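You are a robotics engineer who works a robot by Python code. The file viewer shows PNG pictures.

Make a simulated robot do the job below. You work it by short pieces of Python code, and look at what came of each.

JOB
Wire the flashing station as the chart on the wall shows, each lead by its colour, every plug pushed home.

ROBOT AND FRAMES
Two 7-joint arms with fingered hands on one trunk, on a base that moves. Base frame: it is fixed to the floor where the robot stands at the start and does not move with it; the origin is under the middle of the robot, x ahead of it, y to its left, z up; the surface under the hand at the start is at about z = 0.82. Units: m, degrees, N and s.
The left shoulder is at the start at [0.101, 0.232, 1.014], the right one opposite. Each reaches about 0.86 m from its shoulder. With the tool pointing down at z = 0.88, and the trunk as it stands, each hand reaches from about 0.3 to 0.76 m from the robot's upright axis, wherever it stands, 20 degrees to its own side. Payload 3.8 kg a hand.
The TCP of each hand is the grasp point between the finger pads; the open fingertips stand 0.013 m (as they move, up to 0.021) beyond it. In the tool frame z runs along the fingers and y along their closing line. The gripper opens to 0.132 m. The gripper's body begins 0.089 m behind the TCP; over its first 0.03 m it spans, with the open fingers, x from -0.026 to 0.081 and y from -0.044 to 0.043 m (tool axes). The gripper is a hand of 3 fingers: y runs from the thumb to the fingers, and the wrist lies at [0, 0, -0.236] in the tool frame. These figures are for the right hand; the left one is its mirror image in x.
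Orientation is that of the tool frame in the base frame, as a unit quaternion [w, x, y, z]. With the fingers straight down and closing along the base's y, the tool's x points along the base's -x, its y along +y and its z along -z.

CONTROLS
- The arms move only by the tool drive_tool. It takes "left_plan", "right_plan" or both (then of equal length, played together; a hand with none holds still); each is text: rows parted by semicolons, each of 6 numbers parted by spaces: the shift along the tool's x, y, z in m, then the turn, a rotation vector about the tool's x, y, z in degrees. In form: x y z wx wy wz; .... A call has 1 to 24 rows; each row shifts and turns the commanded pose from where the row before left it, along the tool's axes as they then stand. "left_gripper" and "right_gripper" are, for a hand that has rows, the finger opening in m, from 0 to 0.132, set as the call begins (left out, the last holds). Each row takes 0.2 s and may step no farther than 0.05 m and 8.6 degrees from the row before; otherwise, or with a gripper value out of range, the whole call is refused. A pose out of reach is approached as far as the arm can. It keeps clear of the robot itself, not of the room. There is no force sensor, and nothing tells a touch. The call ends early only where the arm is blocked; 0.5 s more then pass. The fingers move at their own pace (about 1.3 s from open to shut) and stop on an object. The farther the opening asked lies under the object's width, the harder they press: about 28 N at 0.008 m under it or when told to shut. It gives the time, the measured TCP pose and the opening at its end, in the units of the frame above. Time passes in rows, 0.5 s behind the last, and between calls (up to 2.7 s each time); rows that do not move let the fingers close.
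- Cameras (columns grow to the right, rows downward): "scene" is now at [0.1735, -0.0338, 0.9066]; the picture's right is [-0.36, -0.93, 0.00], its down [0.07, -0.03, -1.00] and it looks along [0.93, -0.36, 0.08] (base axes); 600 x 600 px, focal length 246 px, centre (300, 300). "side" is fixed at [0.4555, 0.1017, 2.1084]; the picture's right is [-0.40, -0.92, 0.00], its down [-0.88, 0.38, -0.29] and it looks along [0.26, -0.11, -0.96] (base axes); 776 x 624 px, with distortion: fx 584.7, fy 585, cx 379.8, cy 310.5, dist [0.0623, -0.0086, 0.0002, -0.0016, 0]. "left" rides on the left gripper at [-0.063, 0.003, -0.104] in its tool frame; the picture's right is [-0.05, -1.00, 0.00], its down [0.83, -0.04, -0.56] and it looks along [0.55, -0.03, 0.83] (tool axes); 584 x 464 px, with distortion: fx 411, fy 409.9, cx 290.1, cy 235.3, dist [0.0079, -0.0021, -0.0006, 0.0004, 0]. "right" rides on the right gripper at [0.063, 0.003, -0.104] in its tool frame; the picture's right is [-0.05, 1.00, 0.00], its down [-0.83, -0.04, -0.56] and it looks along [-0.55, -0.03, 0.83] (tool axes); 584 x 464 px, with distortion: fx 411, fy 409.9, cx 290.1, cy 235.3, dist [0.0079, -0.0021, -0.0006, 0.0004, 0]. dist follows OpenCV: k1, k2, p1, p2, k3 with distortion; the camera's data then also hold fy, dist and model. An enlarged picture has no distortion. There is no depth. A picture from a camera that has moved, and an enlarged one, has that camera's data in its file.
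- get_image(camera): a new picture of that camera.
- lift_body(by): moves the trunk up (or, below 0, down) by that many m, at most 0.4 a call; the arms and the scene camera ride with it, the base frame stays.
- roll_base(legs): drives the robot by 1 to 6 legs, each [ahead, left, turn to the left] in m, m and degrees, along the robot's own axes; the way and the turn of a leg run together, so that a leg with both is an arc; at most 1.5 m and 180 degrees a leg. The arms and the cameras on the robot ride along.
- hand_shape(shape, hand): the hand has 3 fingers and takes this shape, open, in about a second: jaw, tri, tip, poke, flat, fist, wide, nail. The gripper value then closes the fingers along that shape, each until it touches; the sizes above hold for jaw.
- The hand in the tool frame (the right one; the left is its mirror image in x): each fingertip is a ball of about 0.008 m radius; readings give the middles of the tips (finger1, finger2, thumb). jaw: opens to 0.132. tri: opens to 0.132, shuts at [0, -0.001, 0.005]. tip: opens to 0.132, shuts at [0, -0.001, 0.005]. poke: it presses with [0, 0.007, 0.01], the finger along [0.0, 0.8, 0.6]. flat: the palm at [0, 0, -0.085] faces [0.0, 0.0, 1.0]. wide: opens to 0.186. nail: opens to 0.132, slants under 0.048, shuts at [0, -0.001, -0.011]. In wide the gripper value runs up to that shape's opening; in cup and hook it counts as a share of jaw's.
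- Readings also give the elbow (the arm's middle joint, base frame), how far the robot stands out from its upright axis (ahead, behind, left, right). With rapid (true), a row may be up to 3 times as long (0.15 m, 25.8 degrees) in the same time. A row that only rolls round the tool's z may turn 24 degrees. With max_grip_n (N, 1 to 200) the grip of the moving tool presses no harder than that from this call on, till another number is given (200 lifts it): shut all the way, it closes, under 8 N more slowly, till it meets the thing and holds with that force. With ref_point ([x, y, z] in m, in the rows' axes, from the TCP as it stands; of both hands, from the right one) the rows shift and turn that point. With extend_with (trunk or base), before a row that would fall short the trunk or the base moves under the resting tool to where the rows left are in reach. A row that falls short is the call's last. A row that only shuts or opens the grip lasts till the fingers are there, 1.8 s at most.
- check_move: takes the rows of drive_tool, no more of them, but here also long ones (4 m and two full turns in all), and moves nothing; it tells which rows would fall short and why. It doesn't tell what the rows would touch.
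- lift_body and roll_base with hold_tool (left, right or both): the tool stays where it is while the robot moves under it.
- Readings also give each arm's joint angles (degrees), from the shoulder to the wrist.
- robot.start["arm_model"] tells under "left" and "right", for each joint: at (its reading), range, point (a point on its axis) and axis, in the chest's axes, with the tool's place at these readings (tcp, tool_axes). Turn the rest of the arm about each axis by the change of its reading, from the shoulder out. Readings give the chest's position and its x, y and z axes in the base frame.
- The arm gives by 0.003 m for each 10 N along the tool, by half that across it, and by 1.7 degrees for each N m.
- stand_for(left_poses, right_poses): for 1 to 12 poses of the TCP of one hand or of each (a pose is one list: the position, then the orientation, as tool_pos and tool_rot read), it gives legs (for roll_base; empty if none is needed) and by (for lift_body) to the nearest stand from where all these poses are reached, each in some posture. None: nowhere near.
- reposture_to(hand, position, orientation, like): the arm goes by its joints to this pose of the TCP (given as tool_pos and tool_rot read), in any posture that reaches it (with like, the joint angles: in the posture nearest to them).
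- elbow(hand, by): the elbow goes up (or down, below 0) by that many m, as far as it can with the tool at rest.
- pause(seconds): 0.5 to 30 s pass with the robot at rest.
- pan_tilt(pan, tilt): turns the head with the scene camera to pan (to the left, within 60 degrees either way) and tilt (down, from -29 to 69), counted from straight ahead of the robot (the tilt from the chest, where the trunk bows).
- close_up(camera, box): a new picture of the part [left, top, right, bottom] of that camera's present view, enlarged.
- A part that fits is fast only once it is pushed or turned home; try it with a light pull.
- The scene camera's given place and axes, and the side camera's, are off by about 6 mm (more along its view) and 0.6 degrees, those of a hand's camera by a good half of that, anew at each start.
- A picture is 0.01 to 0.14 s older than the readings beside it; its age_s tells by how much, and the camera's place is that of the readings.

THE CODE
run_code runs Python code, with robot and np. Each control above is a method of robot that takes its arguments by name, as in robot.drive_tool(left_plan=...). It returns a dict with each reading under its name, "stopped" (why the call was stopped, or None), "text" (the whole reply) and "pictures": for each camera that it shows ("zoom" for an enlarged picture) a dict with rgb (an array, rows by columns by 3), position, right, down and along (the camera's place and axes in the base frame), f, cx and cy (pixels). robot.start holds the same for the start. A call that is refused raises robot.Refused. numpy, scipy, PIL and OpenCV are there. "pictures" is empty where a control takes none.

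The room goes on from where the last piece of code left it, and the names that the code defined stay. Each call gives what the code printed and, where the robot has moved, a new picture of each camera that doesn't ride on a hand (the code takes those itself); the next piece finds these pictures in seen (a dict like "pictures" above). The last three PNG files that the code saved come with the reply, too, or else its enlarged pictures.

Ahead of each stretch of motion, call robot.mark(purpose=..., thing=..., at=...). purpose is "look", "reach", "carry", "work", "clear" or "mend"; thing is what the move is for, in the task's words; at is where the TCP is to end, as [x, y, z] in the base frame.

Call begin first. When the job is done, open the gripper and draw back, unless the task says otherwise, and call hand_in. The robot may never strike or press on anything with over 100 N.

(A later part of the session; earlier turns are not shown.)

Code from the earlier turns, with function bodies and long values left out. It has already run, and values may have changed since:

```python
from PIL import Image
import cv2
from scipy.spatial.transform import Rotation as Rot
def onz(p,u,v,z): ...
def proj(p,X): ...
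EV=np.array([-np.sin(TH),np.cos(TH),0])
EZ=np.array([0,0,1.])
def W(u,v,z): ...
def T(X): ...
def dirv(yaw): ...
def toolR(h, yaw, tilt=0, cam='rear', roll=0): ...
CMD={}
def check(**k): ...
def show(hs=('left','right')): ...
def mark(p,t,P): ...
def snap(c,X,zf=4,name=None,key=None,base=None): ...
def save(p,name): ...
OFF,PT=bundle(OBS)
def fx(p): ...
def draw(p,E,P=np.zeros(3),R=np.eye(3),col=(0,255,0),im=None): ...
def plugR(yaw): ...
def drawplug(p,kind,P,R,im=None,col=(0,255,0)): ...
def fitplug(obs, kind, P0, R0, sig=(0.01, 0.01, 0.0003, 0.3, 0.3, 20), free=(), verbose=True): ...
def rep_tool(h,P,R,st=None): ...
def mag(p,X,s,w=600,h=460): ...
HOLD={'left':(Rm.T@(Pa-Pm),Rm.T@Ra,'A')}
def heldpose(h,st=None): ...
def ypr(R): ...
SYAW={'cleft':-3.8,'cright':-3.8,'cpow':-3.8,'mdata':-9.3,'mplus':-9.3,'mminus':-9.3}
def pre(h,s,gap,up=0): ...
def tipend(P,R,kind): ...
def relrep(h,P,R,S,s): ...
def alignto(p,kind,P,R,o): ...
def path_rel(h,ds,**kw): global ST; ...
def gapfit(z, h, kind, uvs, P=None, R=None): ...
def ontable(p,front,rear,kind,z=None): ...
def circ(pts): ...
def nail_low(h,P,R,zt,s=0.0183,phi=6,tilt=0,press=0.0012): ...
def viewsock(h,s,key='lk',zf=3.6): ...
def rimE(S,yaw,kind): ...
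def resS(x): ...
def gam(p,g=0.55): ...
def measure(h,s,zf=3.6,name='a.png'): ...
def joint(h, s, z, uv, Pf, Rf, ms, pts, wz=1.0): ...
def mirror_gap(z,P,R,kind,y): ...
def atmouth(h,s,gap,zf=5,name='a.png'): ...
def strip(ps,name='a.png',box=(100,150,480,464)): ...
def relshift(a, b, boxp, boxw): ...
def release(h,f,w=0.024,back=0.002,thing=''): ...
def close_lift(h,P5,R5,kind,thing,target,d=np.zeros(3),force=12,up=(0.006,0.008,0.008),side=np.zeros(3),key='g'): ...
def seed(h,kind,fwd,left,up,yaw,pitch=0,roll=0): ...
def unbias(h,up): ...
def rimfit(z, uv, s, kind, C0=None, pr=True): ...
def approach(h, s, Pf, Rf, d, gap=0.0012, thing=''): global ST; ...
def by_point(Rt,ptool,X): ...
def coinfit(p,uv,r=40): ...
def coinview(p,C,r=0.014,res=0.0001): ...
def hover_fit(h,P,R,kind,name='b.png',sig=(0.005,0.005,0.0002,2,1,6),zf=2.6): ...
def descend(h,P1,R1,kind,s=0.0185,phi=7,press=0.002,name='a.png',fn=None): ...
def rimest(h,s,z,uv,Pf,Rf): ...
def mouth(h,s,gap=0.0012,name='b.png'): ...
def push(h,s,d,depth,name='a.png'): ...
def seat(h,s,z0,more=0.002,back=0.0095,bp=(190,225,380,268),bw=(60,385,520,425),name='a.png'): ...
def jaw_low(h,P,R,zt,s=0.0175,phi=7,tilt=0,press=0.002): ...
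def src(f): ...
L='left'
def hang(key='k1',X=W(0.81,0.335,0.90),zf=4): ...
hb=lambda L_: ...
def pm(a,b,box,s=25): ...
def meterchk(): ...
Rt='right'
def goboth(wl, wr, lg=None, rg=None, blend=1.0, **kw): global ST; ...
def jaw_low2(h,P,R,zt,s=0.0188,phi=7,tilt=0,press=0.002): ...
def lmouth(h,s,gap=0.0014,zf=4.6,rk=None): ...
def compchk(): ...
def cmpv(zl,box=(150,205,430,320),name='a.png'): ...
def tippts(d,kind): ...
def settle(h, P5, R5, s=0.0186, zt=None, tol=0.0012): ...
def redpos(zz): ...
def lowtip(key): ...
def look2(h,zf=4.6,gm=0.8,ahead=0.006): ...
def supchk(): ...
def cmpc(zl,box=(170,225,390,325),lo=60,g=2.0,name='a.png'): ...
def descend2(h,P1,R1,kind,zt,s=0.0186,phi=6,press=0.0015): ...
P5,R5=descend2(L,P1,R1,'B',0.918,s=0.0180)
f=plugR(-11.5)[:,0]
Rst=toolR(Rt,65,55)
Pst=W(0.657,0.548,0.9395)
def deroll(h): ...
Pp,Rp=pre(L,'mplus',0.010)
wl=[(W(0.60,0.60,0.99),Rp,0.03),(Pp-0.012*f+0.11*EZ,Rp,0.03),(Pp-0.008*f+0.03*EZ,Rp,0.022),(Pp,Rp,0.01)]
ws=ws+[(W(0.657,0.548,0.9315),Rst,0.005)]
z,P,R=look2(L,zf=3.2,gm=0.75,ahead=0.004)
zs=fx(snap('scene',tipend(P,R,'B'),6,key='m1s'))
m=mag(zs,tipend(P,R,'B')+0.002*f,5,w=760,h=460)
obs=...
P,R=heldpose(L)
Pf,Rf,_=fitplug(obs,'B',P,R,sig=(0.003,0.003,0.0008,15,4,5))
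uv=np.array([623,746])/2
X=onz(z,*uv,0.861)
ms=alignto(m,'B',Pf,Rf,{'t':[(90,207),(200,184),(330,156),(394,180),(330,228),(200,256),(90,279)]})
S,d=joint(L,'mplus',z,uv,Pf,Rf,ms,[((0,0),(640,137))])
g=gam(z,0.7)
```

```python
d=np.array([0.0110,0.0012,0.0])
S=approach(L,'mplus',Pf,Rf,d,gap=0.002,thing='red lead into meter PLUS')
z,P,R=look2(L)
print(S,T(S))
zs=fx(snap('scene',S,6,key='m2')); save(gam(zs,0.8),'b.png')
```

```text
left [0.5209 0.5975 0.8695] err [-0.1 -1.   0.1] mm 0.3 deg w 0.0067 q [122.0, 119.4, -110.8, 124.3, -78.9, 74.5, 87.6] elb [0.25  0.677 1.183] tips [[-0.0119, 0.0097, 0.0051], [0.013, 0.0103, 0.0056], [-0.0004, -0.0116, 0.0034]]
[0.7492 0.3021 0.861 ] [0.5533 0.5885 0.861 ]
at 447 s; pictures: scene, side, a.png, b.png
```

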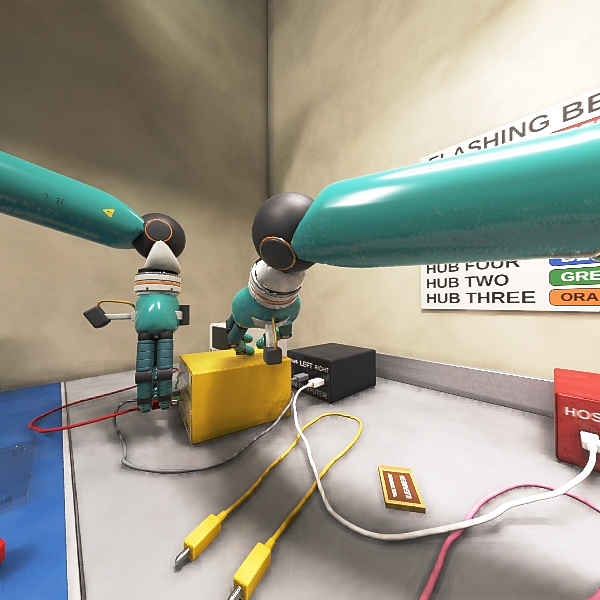

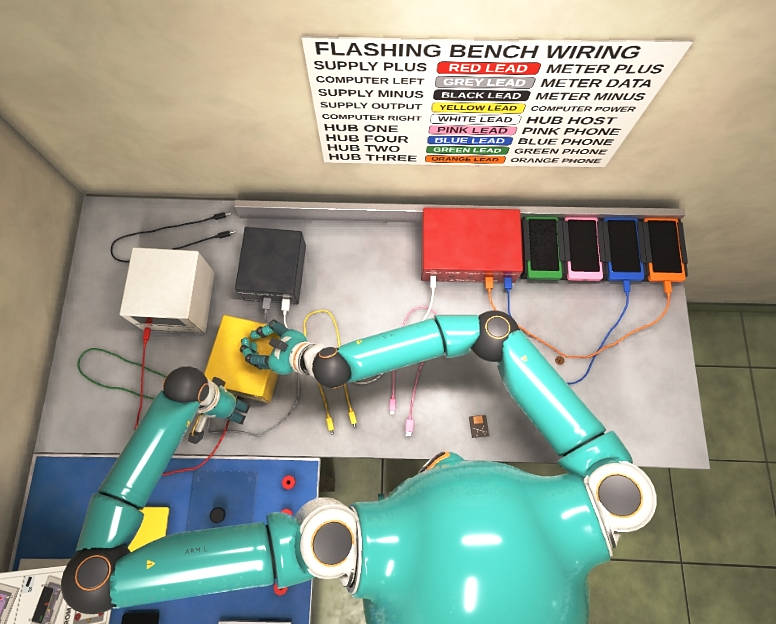

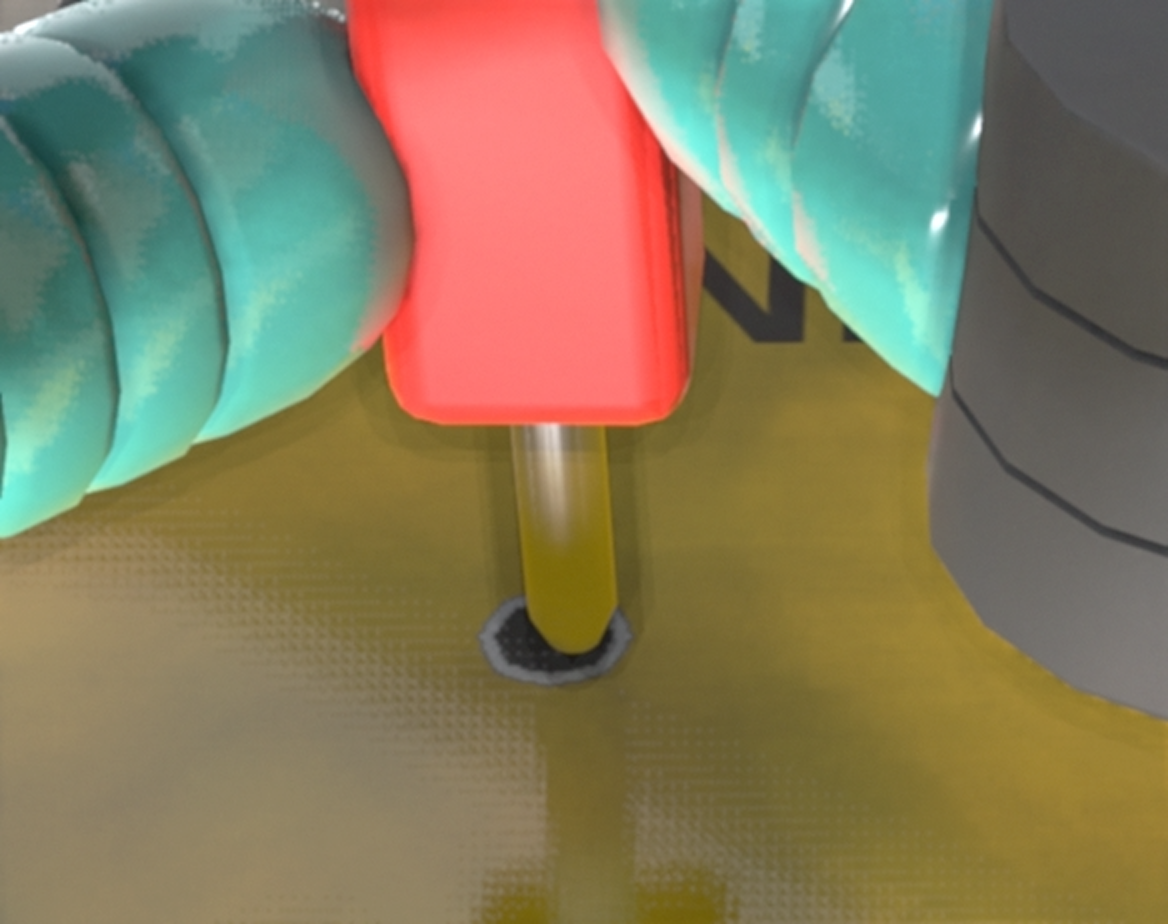

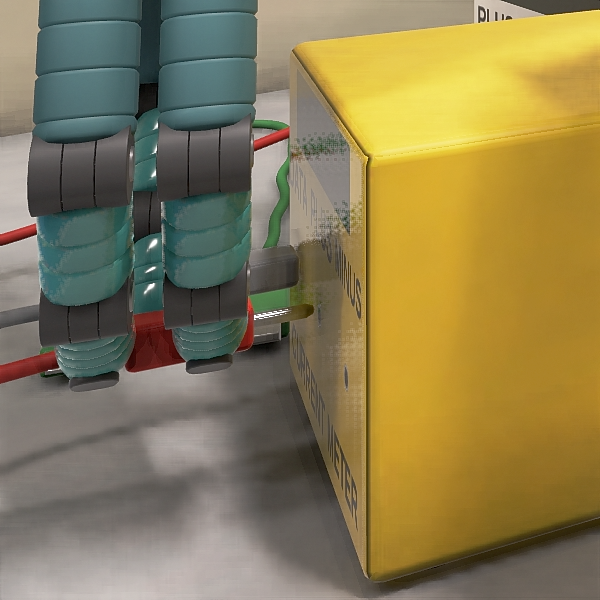

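```python
im=zs['rgb'][280:345,240:345]
im=cv2.resize(im,None,fx=10,fy=10,interpolation=cv2.INTER_CUBIC).astype(float)
Image.fromarray(np.clip((im-30)*2.0,0,255).astype(np.uint8)).save('b.png')
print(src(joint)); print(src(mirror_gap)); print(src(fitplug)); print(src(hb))
print(zs['f'],np.linalg.norm(S-np.array(zs['position'])))
```

```text
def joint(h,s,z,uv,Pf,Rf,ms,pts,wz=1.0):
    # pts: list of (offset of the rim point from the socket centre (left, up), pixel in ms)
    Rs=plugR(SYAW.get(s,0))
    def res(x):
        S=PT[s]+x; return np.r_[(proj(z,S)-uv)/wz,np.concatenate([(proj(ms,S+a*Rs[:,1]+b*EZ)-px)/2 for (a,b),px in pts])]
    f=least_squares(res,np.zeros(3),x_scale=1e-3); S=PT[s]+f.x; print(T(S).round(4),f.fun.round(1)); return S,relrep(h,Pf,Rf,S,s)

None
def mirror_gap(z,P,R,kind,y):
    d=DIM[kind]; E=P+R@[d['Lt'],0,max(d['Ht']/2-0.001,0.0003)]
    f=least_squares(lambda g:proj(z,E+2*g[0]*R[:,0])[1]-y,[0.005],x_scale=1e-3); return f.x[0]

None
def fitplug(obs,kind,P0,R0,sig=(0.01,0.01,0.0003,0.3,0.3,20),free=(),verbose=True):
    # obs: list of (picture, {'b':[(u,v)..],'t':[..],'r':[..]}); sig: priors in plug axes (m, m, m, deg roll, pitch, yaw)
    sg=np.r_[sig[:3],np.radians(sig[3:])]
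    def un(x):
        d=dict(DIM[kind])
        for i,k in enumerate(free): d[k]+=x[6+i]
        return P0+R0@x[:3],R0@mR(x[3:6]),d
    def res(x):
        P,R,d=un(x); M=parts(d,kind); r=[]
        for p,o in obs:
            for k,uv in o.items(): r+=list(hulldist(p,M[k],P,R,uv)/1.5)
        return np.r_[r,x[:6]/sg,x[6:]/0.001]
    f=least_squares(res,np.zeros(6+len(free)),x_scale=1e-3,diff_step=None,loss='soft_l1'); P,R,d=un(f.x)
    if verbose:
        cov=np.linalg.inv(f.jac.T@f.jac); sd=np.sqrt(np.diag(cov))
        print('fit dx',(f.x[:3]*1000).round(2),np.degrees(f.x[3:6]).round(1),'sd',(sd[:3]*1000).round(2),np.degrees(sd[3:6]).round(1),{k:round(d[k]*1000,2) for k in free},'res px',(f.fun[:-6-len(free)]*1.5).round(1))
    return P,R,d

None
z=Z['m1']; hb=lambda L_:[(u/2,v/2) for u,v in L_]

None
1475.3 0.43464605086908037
at 447 s; pictures: b.png
```

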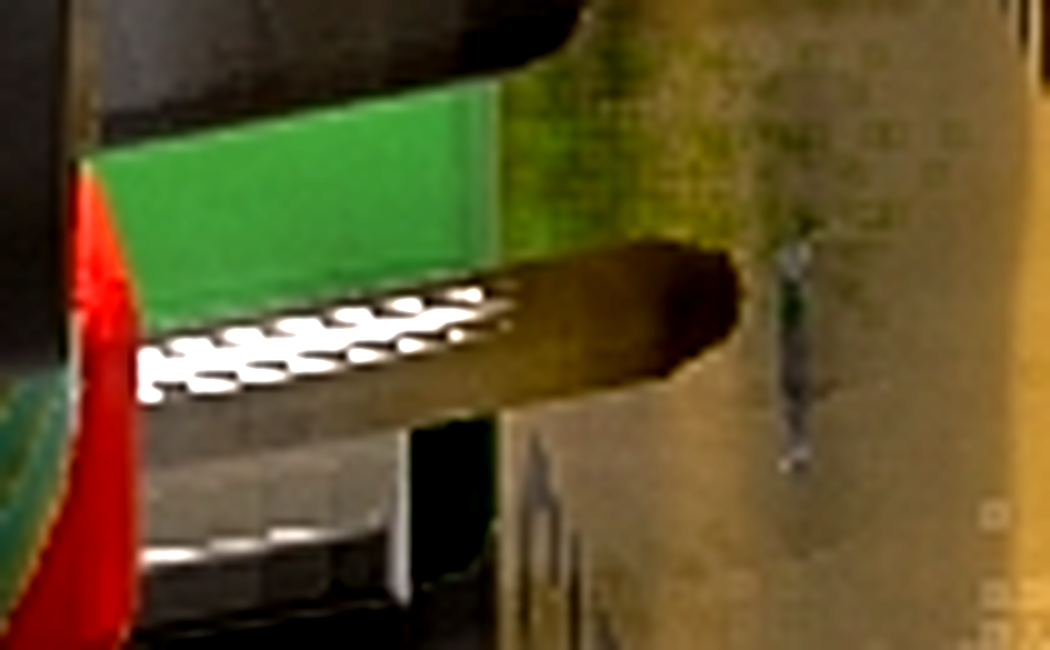

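```python
Rs=plugR(SYAW['mplus']); f_,l_=Rs[:,0],Rs[:,1]
path_rel(L,[0.0005*f_+0.0009*l_-0.0023*EZ]); show((L,))
z,P,R=look2(L)
zs=fx(snap('scene',S,6,key='m2'))
def scenezoom(zs,box=(240,280,345,345),name='b.png'):
    im=zs['rgb'][box[1]:box[3],box[0]:box[2]]
    im=cv2.resize(im,None,fx=10,fy=10,interpolation=cv2.INTER_CUBIC).astype(float)
    Image.fromarray(np.clip((im-30)*2.0,0,255).astype(np.uint8)).save(name)
scenezoom(zs)
```

```text
left [0.5203 0.5983 0.8688] err [-1.4 -0.9  1.7] mm 0.2 deg w 0.0067 q [121.8, 119.3, -111.0, 124.2, -79.1, 74.0, 87.6] elb [0.249 0.675 1.185] tips [[-0.0119, 0.0097, 0.0051], [0.013, 0.0103, 0.0056], [-0.0004, -0.0116, 0.0034]]
at 447 s; pictures: scene, side, a.png, b.png
```

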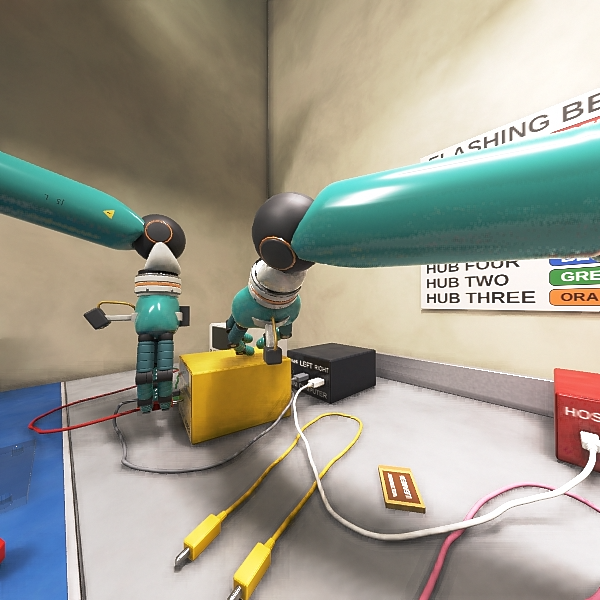

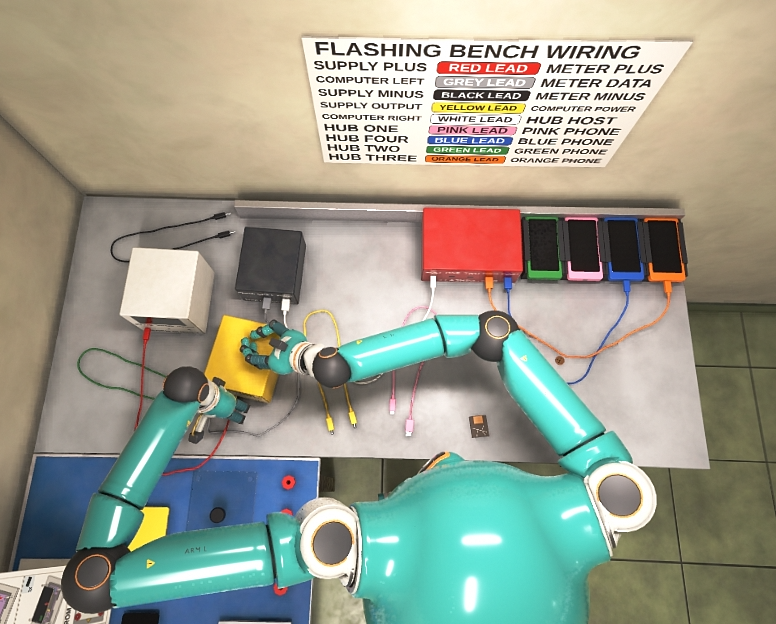

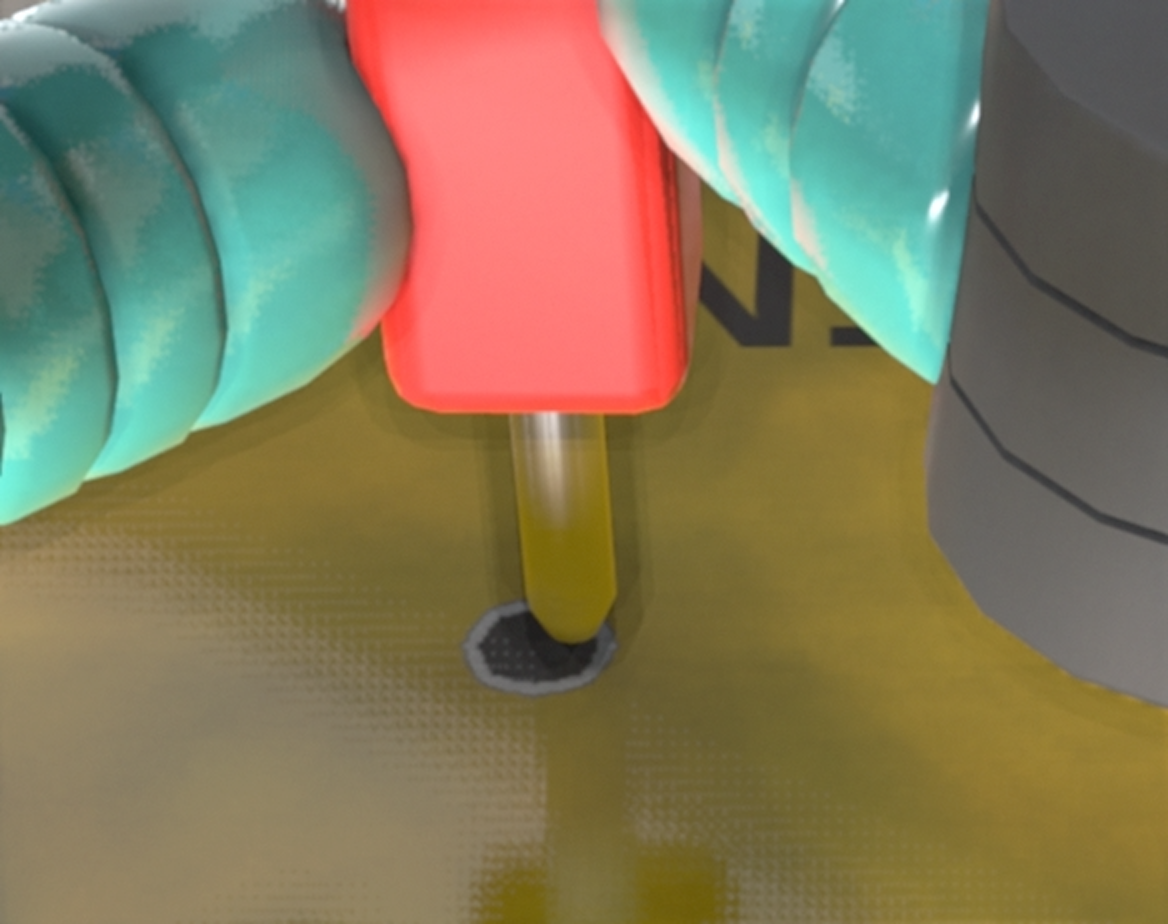

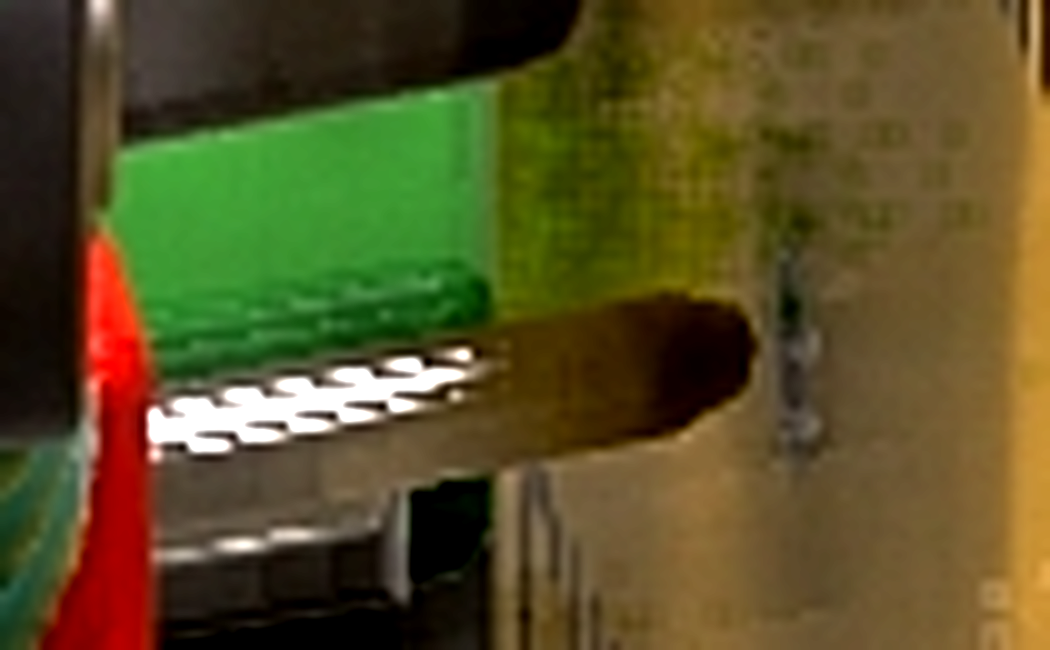

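```python
E=tipend(P,R,'B')
print(proj(z,E)*2,(proj(z,E+0.001*l_)-proj(z,E))*2,(proj(z,E+0.001*f_)-proj(z,E))*2,(proj(z,E+0.001*EZ)-proj(z,E))*2)
print((proj(zs,E+0.001*l_)-proj(zs,E))*10,(proj(zs,E+0.001*f_)-proj(zs,E))*10,(proj(zs,E+0.001*EZ)-proj(zs,E))*10)
A=np.array([np.r_[(proj(z,E+0.001*v)-proj(z,E))*2,(proj(zs,E+0.001*v)-proj(zs,E))*10] for v in (f_,l_,EZ)]).T
b=np.array([540-577,648-631,795-750,356-350])
print(np.linalg.lstsq(A,b,rcond=None))
```

```text
[573.7151 618.8976] [25.2787 -0.0336] [ 1.6778 19.4257] [-1.9022 16.6667]
[ -5.8641 -13.4501] [43.9088 -9.027 ] [ -0.0129 -40.1033]
(array([ 0.8129, -1.4983,  0.1553]), array([2.6982]), np.int32(3), array([53.7399, 40.7544, 24.1811]))
at 447 s; pictures: none, as the robot has not moved
```

```python
mark('work','push red lead home into meter PLUS',CMD[L][0]+0.019*f_)
path_rel(L,[-0.0015*l_-0.0001*EZ,0.001*f_]+[0.003*f_]*6); show((L,Rt))
z0,_=viewsock(L,'mplus',zf=4); save(gam(z0,0.8),'a.png')
zs=fx(snap('scene',S,6,key='m2')); scenezoom(zs,(260,280,365,345)); meterchk()
```

```text
left [0.5354 0.5941 0.8669] err [-4.6  0.1 -0.1] mm 0.4 deg w 0.007 q [121.2, 115.7, -110.5, 122.4, -78.3, 73.5, 89.1] elb [0.27 0.68 1.19] tips [[-0.0119, 0.0097, 0.0051], [0.013, 0.0103, 0.0056], [0.0, -0.011, 0.0031]]
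right [0.6564 0.5493 0.9387] err [-0.6  1.3  7.2] mm 0.5 deg w 0.0031 q [111.2, 3.6, -73.5, 79.9, 38.5, -53.2, -31.9] elb [0.64  0.083 1.07 ] tips [[0.0116, 0.0093, 0.0049], [-0.0121, 0.0097, 0.0052], [-0.0002, -0.0106, 0.0037]]
meter px (1.7/mm) [(np.int64(7), np.int64(-9), 0.99), (np.int64(-1), np.int64(-10), 0.39), (np.int64(-3), np.int64(-4), 0.91)] computer (np.int64(0), np.int64(0), 0.99)
at 449 s; pictures: scene, side, a.png, b.png
```

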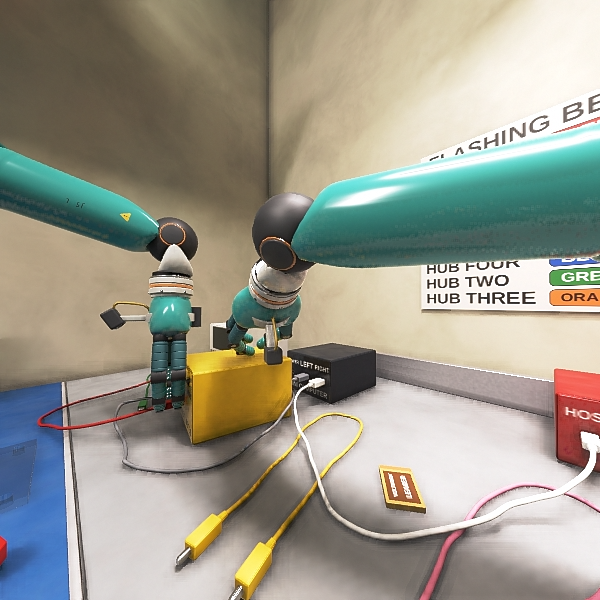

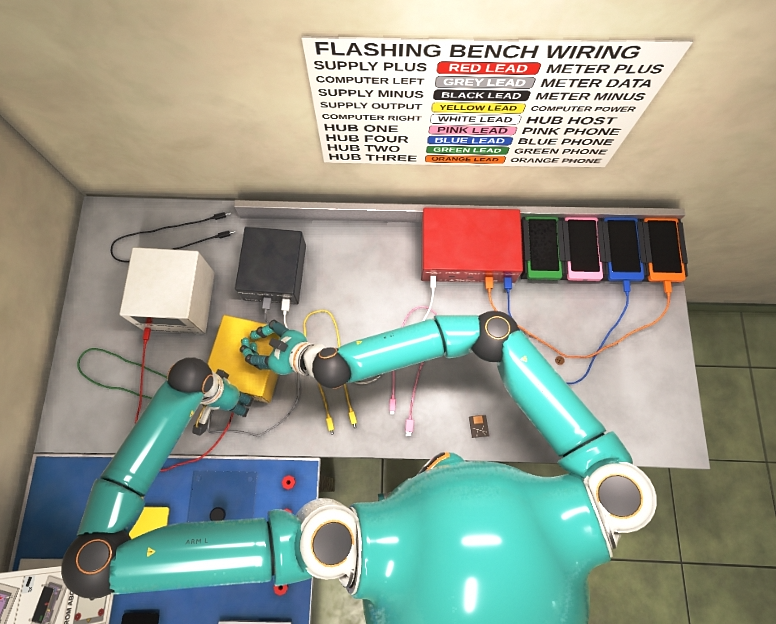

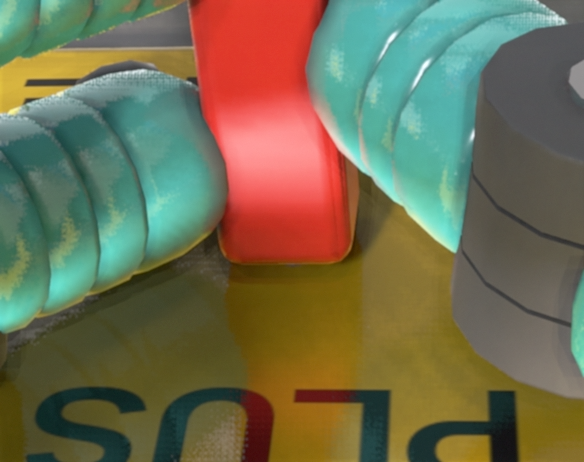

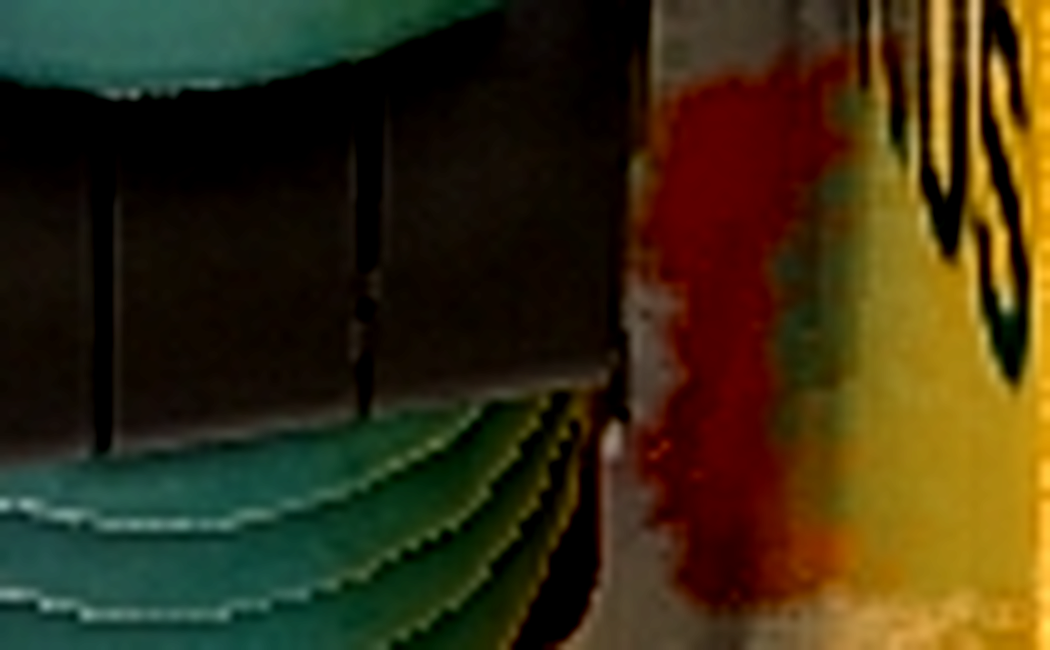

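```python
path_rel(L,[0.002*f_]*2); show((L,Rt))
z1,_=viewsock(L,'mplus',zf=4); cmpv([z0,z1],box=(150,205,430,320)); meterchk()
print(relshift(z0,z1,(215,225,360,268),(60,385,520,425)))
zs=fx(snap('scene',S,6,key='m2')); save(gam(zs,0.8),'b.png')
```

```text
left [0.5367 0.5941 0.8677] err [-7.2  0.9  0.7] mm 0.7 deg w 0.0071 q [121.1, 115.0, -110.4, 121.9, -78.0, 73.7, 89.3] elb [0.27  0.679 1.188] tips [[-0.0119, 0.0097, 0.0051], [0.013, 0.0103, 0.0056], [0.0, -0.011, 0.0031]]
right [0.6552 0.5475 0.9377] err [-1.8 -0.5  6.2] mm 0.5 deg w 0.0028 q [111.2, 3.7, -73.5, 79.9, 38.6, -53.3, -32.0] elb [0.64  0.083 1.07 ] tips [[0.0125, 0.0092, 0.0046], [-0.0121, 0.0097, 0.0052], [-0.0002, -0.0106, 0.0037]]
meter px (1.7/mm) [(np.int64(7), np.int64(-9), 0.99), (np.int64(-1), np.int64(-10), 0.4), (np.int64(-3), np.int64(-4), 0.91)] computer (np.int64(0), np.int64(0), 0.99)
[(np.int64(0), np.int64(-4), 0.98), (np.int64(-1), np.int64(-15), 0.98)]
at 450 s; pictures: scene, side, a.png, b.png
```

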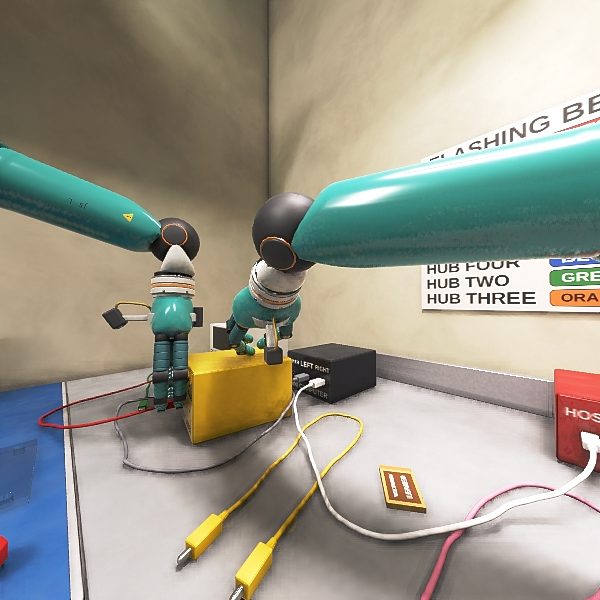

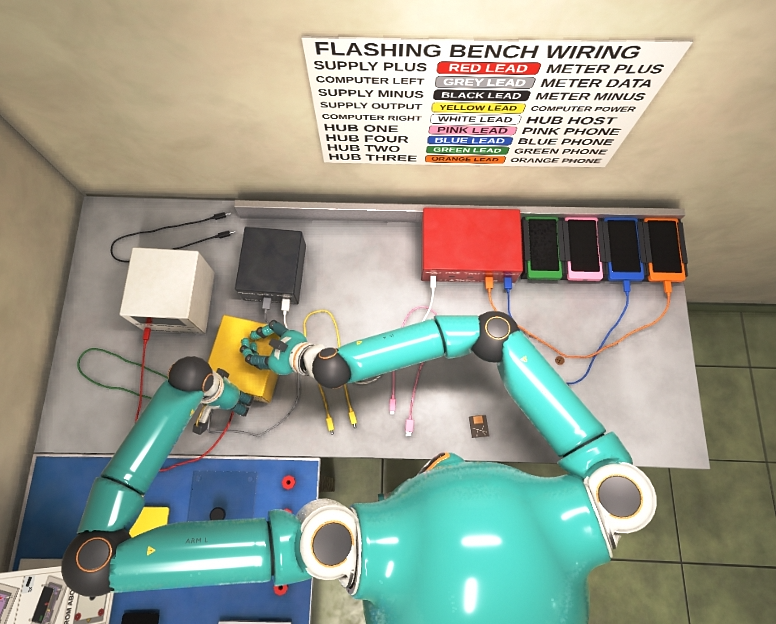

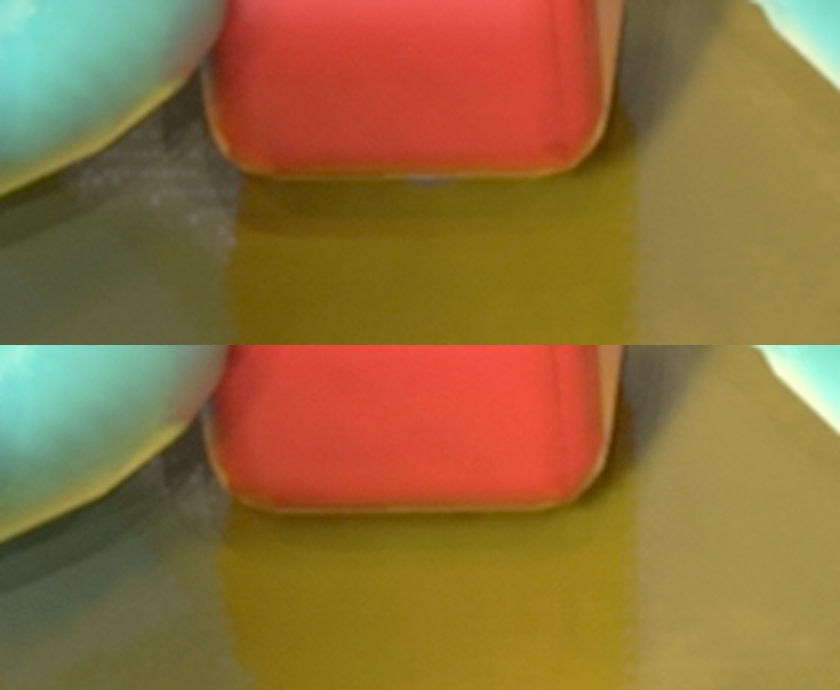

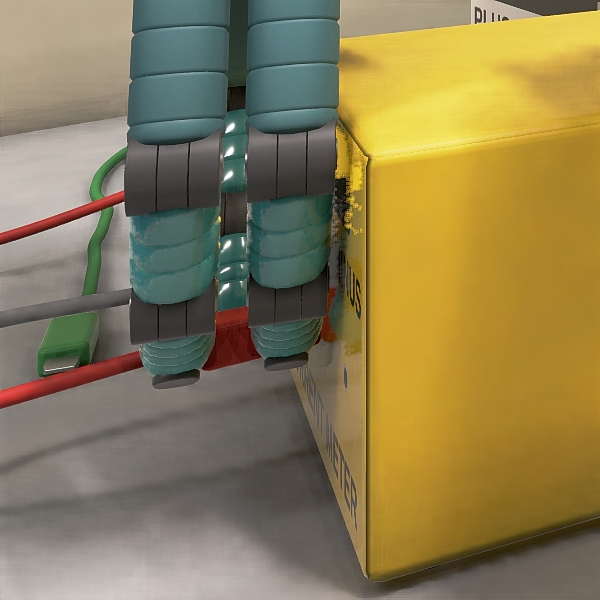

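```python
path_rel(L,[0.0025*f_]); show((L,Rt))
z2,_=viewsock(L,'mplus',zf=4); cmpv([z0,z1,z2],box=(150,205,430,320)); meterchk()
print(relshift(z1,z2,(215,220,360,264),(60,370,520,410)))
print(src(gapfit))
```

```text
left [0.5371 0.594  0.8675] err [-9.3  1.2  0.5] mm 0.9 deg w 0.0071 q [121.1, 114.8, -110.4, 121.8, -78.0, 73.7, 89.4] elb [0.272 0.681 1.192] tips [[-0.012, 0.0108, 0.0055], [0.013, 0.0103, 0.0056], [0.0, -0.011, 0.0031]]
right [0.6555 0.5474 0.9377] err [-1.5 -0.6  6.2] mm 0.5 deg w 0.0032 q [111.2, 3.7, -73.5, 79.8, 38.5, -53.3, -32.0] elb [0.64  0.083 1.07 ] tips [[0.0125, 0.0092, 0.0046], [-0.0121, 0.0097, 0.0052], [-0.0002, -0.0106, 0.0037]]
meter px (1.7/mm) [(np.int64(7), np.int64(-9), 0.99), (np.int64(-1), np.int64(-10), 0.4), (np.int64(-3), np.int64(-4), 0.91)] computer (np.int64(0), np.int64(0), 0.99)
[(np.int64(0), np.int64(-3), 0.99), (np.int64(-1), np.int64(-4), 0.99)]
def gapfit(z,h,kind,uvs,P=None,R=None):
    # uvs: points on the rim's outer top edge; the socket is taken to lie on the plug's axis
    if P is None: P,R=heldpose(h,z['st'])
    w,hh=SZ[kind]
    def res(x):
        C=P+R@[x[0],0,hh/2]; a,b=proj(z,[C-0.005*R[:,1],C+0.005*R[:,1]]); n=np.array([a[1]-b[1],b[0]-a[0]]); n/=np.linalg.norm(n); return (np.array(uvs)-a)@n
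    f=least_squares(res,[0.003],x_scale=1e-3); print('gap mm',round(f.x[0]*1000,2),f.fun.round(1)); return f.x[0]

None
at 450 s; pictures: scene, side, a.png
```

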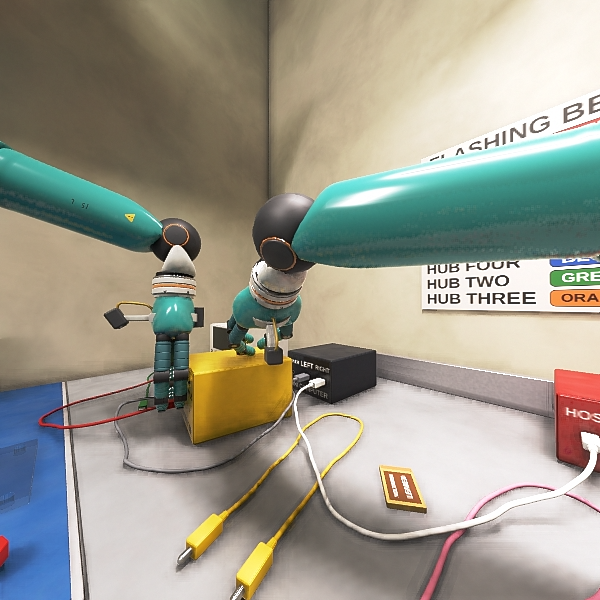

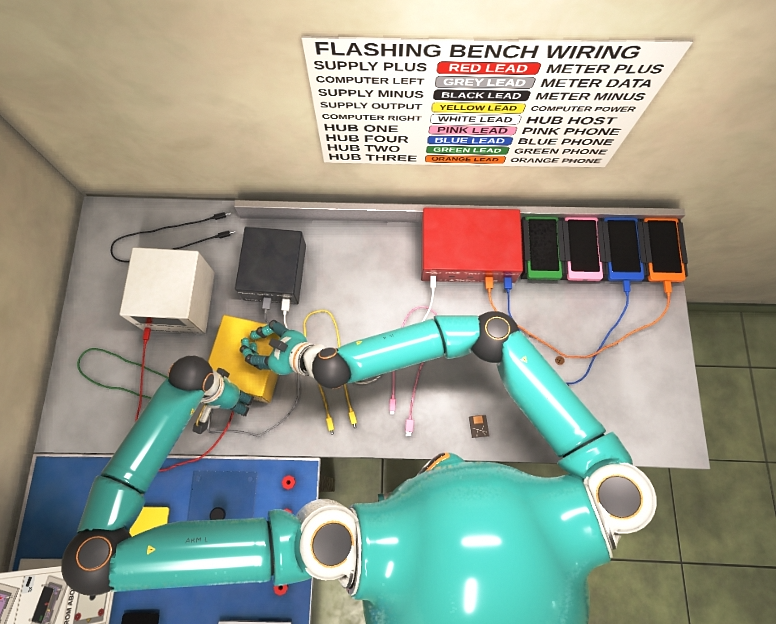

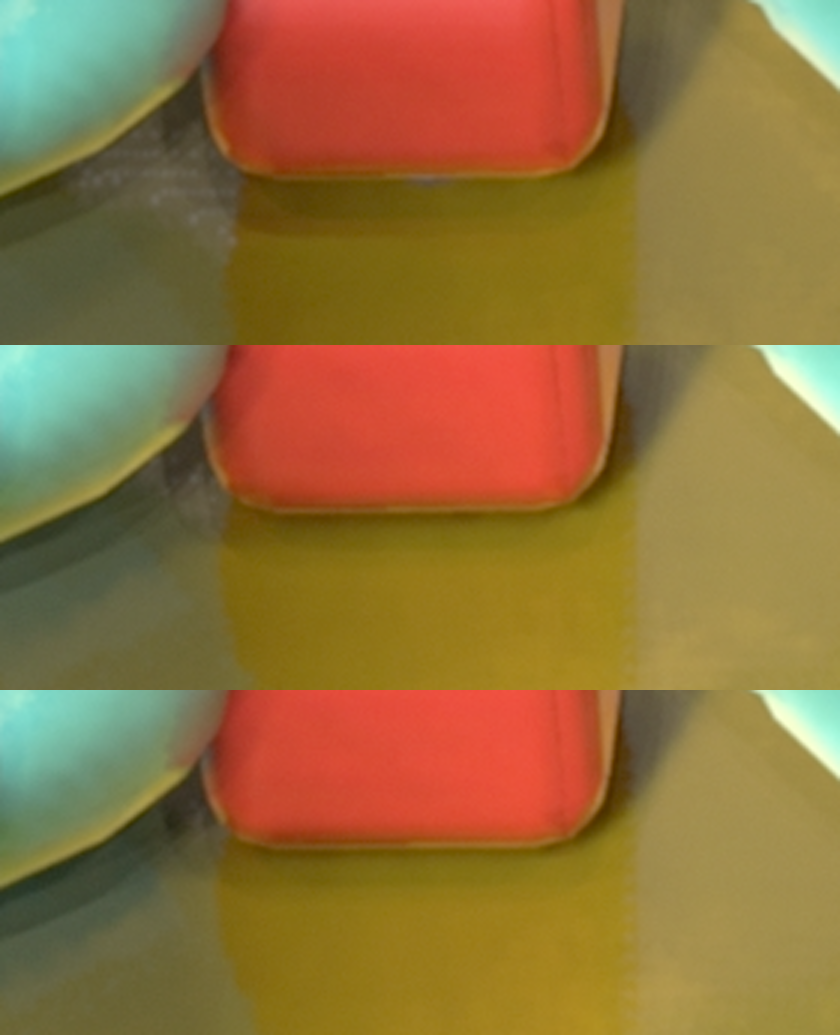

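```python
mark('work','light pull on red lead in meter PLUS',CMD[L][0]-0.013*f_)
path_rel(L,[-0.0066*f_]*2); show((L,Rt))
z3,_=viewsock(L,'mplus',zf=4); cmpv([z2,z3],box=(150,205,430,320)); meterchk()
print(relshift(z2,z3,(215,220,360,264),(60,370,520,410)))
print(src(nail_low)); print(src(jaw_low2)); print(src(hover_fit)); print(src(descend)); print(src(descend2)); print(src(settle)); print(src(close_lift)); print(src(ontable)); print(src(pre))
```

```text
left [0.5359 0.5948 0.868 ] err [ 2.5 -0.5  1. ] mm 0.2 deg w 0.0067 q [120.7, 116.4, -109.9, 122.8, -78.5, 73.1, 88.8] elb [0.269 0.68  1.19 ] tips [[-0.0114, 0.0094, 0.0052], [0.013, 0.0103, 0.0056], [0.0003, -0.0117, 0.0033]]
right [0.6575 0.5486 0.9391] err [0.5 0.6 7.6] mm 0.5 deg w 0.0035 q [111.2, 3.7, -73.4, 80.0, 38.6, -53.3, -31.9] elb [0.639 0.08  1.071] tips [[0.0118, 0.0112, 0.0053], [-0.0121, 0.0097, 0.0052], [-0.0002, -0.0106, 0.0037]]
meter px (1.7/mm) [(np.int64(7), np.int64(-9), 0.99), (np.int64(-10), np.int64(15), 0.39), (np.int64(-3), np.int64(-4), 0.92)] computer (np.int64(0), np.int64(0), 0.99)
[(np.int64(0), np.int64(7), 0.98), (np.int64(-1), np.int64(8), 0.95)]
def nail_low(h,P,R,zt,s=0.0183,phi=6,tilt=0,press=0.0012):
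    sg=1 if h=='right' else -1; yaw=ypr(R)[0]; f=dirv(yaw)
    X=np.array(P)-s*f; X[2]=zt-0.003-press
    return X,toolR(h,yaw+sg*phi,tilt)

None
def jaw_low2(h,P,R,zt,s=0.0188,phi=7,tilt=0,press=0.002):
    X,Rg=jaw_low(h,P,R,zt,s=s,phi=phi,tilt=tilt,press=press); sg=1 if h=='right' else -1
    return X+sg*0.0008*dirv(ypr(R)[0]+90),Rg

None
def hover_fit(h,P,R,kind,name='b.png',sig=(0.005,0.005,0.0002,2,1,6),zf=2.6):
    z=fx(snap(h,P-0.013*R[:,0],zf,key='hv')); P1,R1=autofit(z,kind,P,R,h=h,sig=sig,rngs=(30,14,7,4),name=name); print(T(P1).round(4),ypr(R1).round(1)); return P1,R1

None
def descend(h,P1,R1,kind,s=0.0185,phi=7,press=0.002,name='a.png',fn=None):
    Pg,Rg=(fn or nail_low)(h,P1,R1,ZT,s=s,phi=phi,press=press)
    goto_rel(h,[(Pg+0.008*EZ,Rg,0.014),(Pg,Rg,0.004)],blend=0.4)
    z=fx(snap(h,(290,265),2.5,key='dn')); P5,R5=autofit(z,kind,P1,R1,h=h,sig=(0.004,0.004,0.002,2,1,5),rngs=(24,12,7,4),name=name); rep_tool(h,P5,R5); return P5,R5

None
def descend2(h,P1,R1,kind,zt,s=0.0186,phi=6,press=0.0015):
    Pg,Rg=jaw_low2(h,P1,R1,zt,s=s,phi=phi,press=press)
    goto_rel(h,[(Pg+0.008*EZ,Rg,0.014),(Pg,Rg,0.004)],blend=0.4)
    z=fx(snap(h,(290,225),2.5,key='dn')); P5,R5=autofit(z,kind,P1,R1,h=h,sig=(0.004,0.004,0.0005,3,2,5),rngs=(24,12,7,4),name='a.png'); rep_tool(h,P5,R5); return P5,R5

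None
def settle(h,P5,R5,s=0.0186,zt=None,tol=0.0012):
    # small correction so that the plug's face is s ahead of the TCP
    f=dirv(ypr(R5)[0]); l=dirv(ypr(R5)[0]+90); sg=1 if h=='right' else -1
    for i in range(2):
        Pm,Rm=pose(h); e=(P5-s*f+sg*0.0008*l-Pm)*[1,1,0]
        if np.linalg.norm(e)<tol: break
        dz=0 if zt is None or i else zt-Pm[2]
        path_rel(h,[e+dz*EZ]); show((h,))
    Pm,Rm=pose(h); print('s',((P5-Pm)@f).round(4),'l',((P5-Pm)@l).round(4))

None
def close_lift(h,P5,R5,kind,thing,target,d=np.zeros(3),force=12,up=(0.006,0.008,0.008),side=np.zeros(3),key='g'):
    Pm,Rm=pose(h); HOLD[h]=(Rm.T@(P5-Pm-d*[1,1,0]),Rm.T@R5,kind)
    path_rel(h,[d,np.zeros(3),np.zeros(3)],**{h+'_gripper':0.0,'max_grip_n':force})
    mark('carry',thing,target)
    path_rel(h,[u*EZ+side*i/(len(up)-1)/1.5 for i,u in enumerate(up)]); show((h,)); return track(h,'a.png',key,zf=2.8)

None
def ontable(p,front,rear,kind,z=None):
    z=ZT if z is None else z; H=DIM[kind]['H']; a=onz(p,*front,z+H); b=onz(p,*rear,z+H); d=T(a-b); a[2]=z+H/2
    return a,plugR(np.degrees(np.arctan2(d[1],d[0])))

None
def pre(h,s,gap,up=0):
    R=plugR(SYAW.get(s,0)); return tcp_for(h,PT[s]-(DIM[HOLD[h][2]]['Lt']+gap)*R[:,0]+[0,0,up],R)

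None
at 451 s; pictures: scene, side, a.png
```

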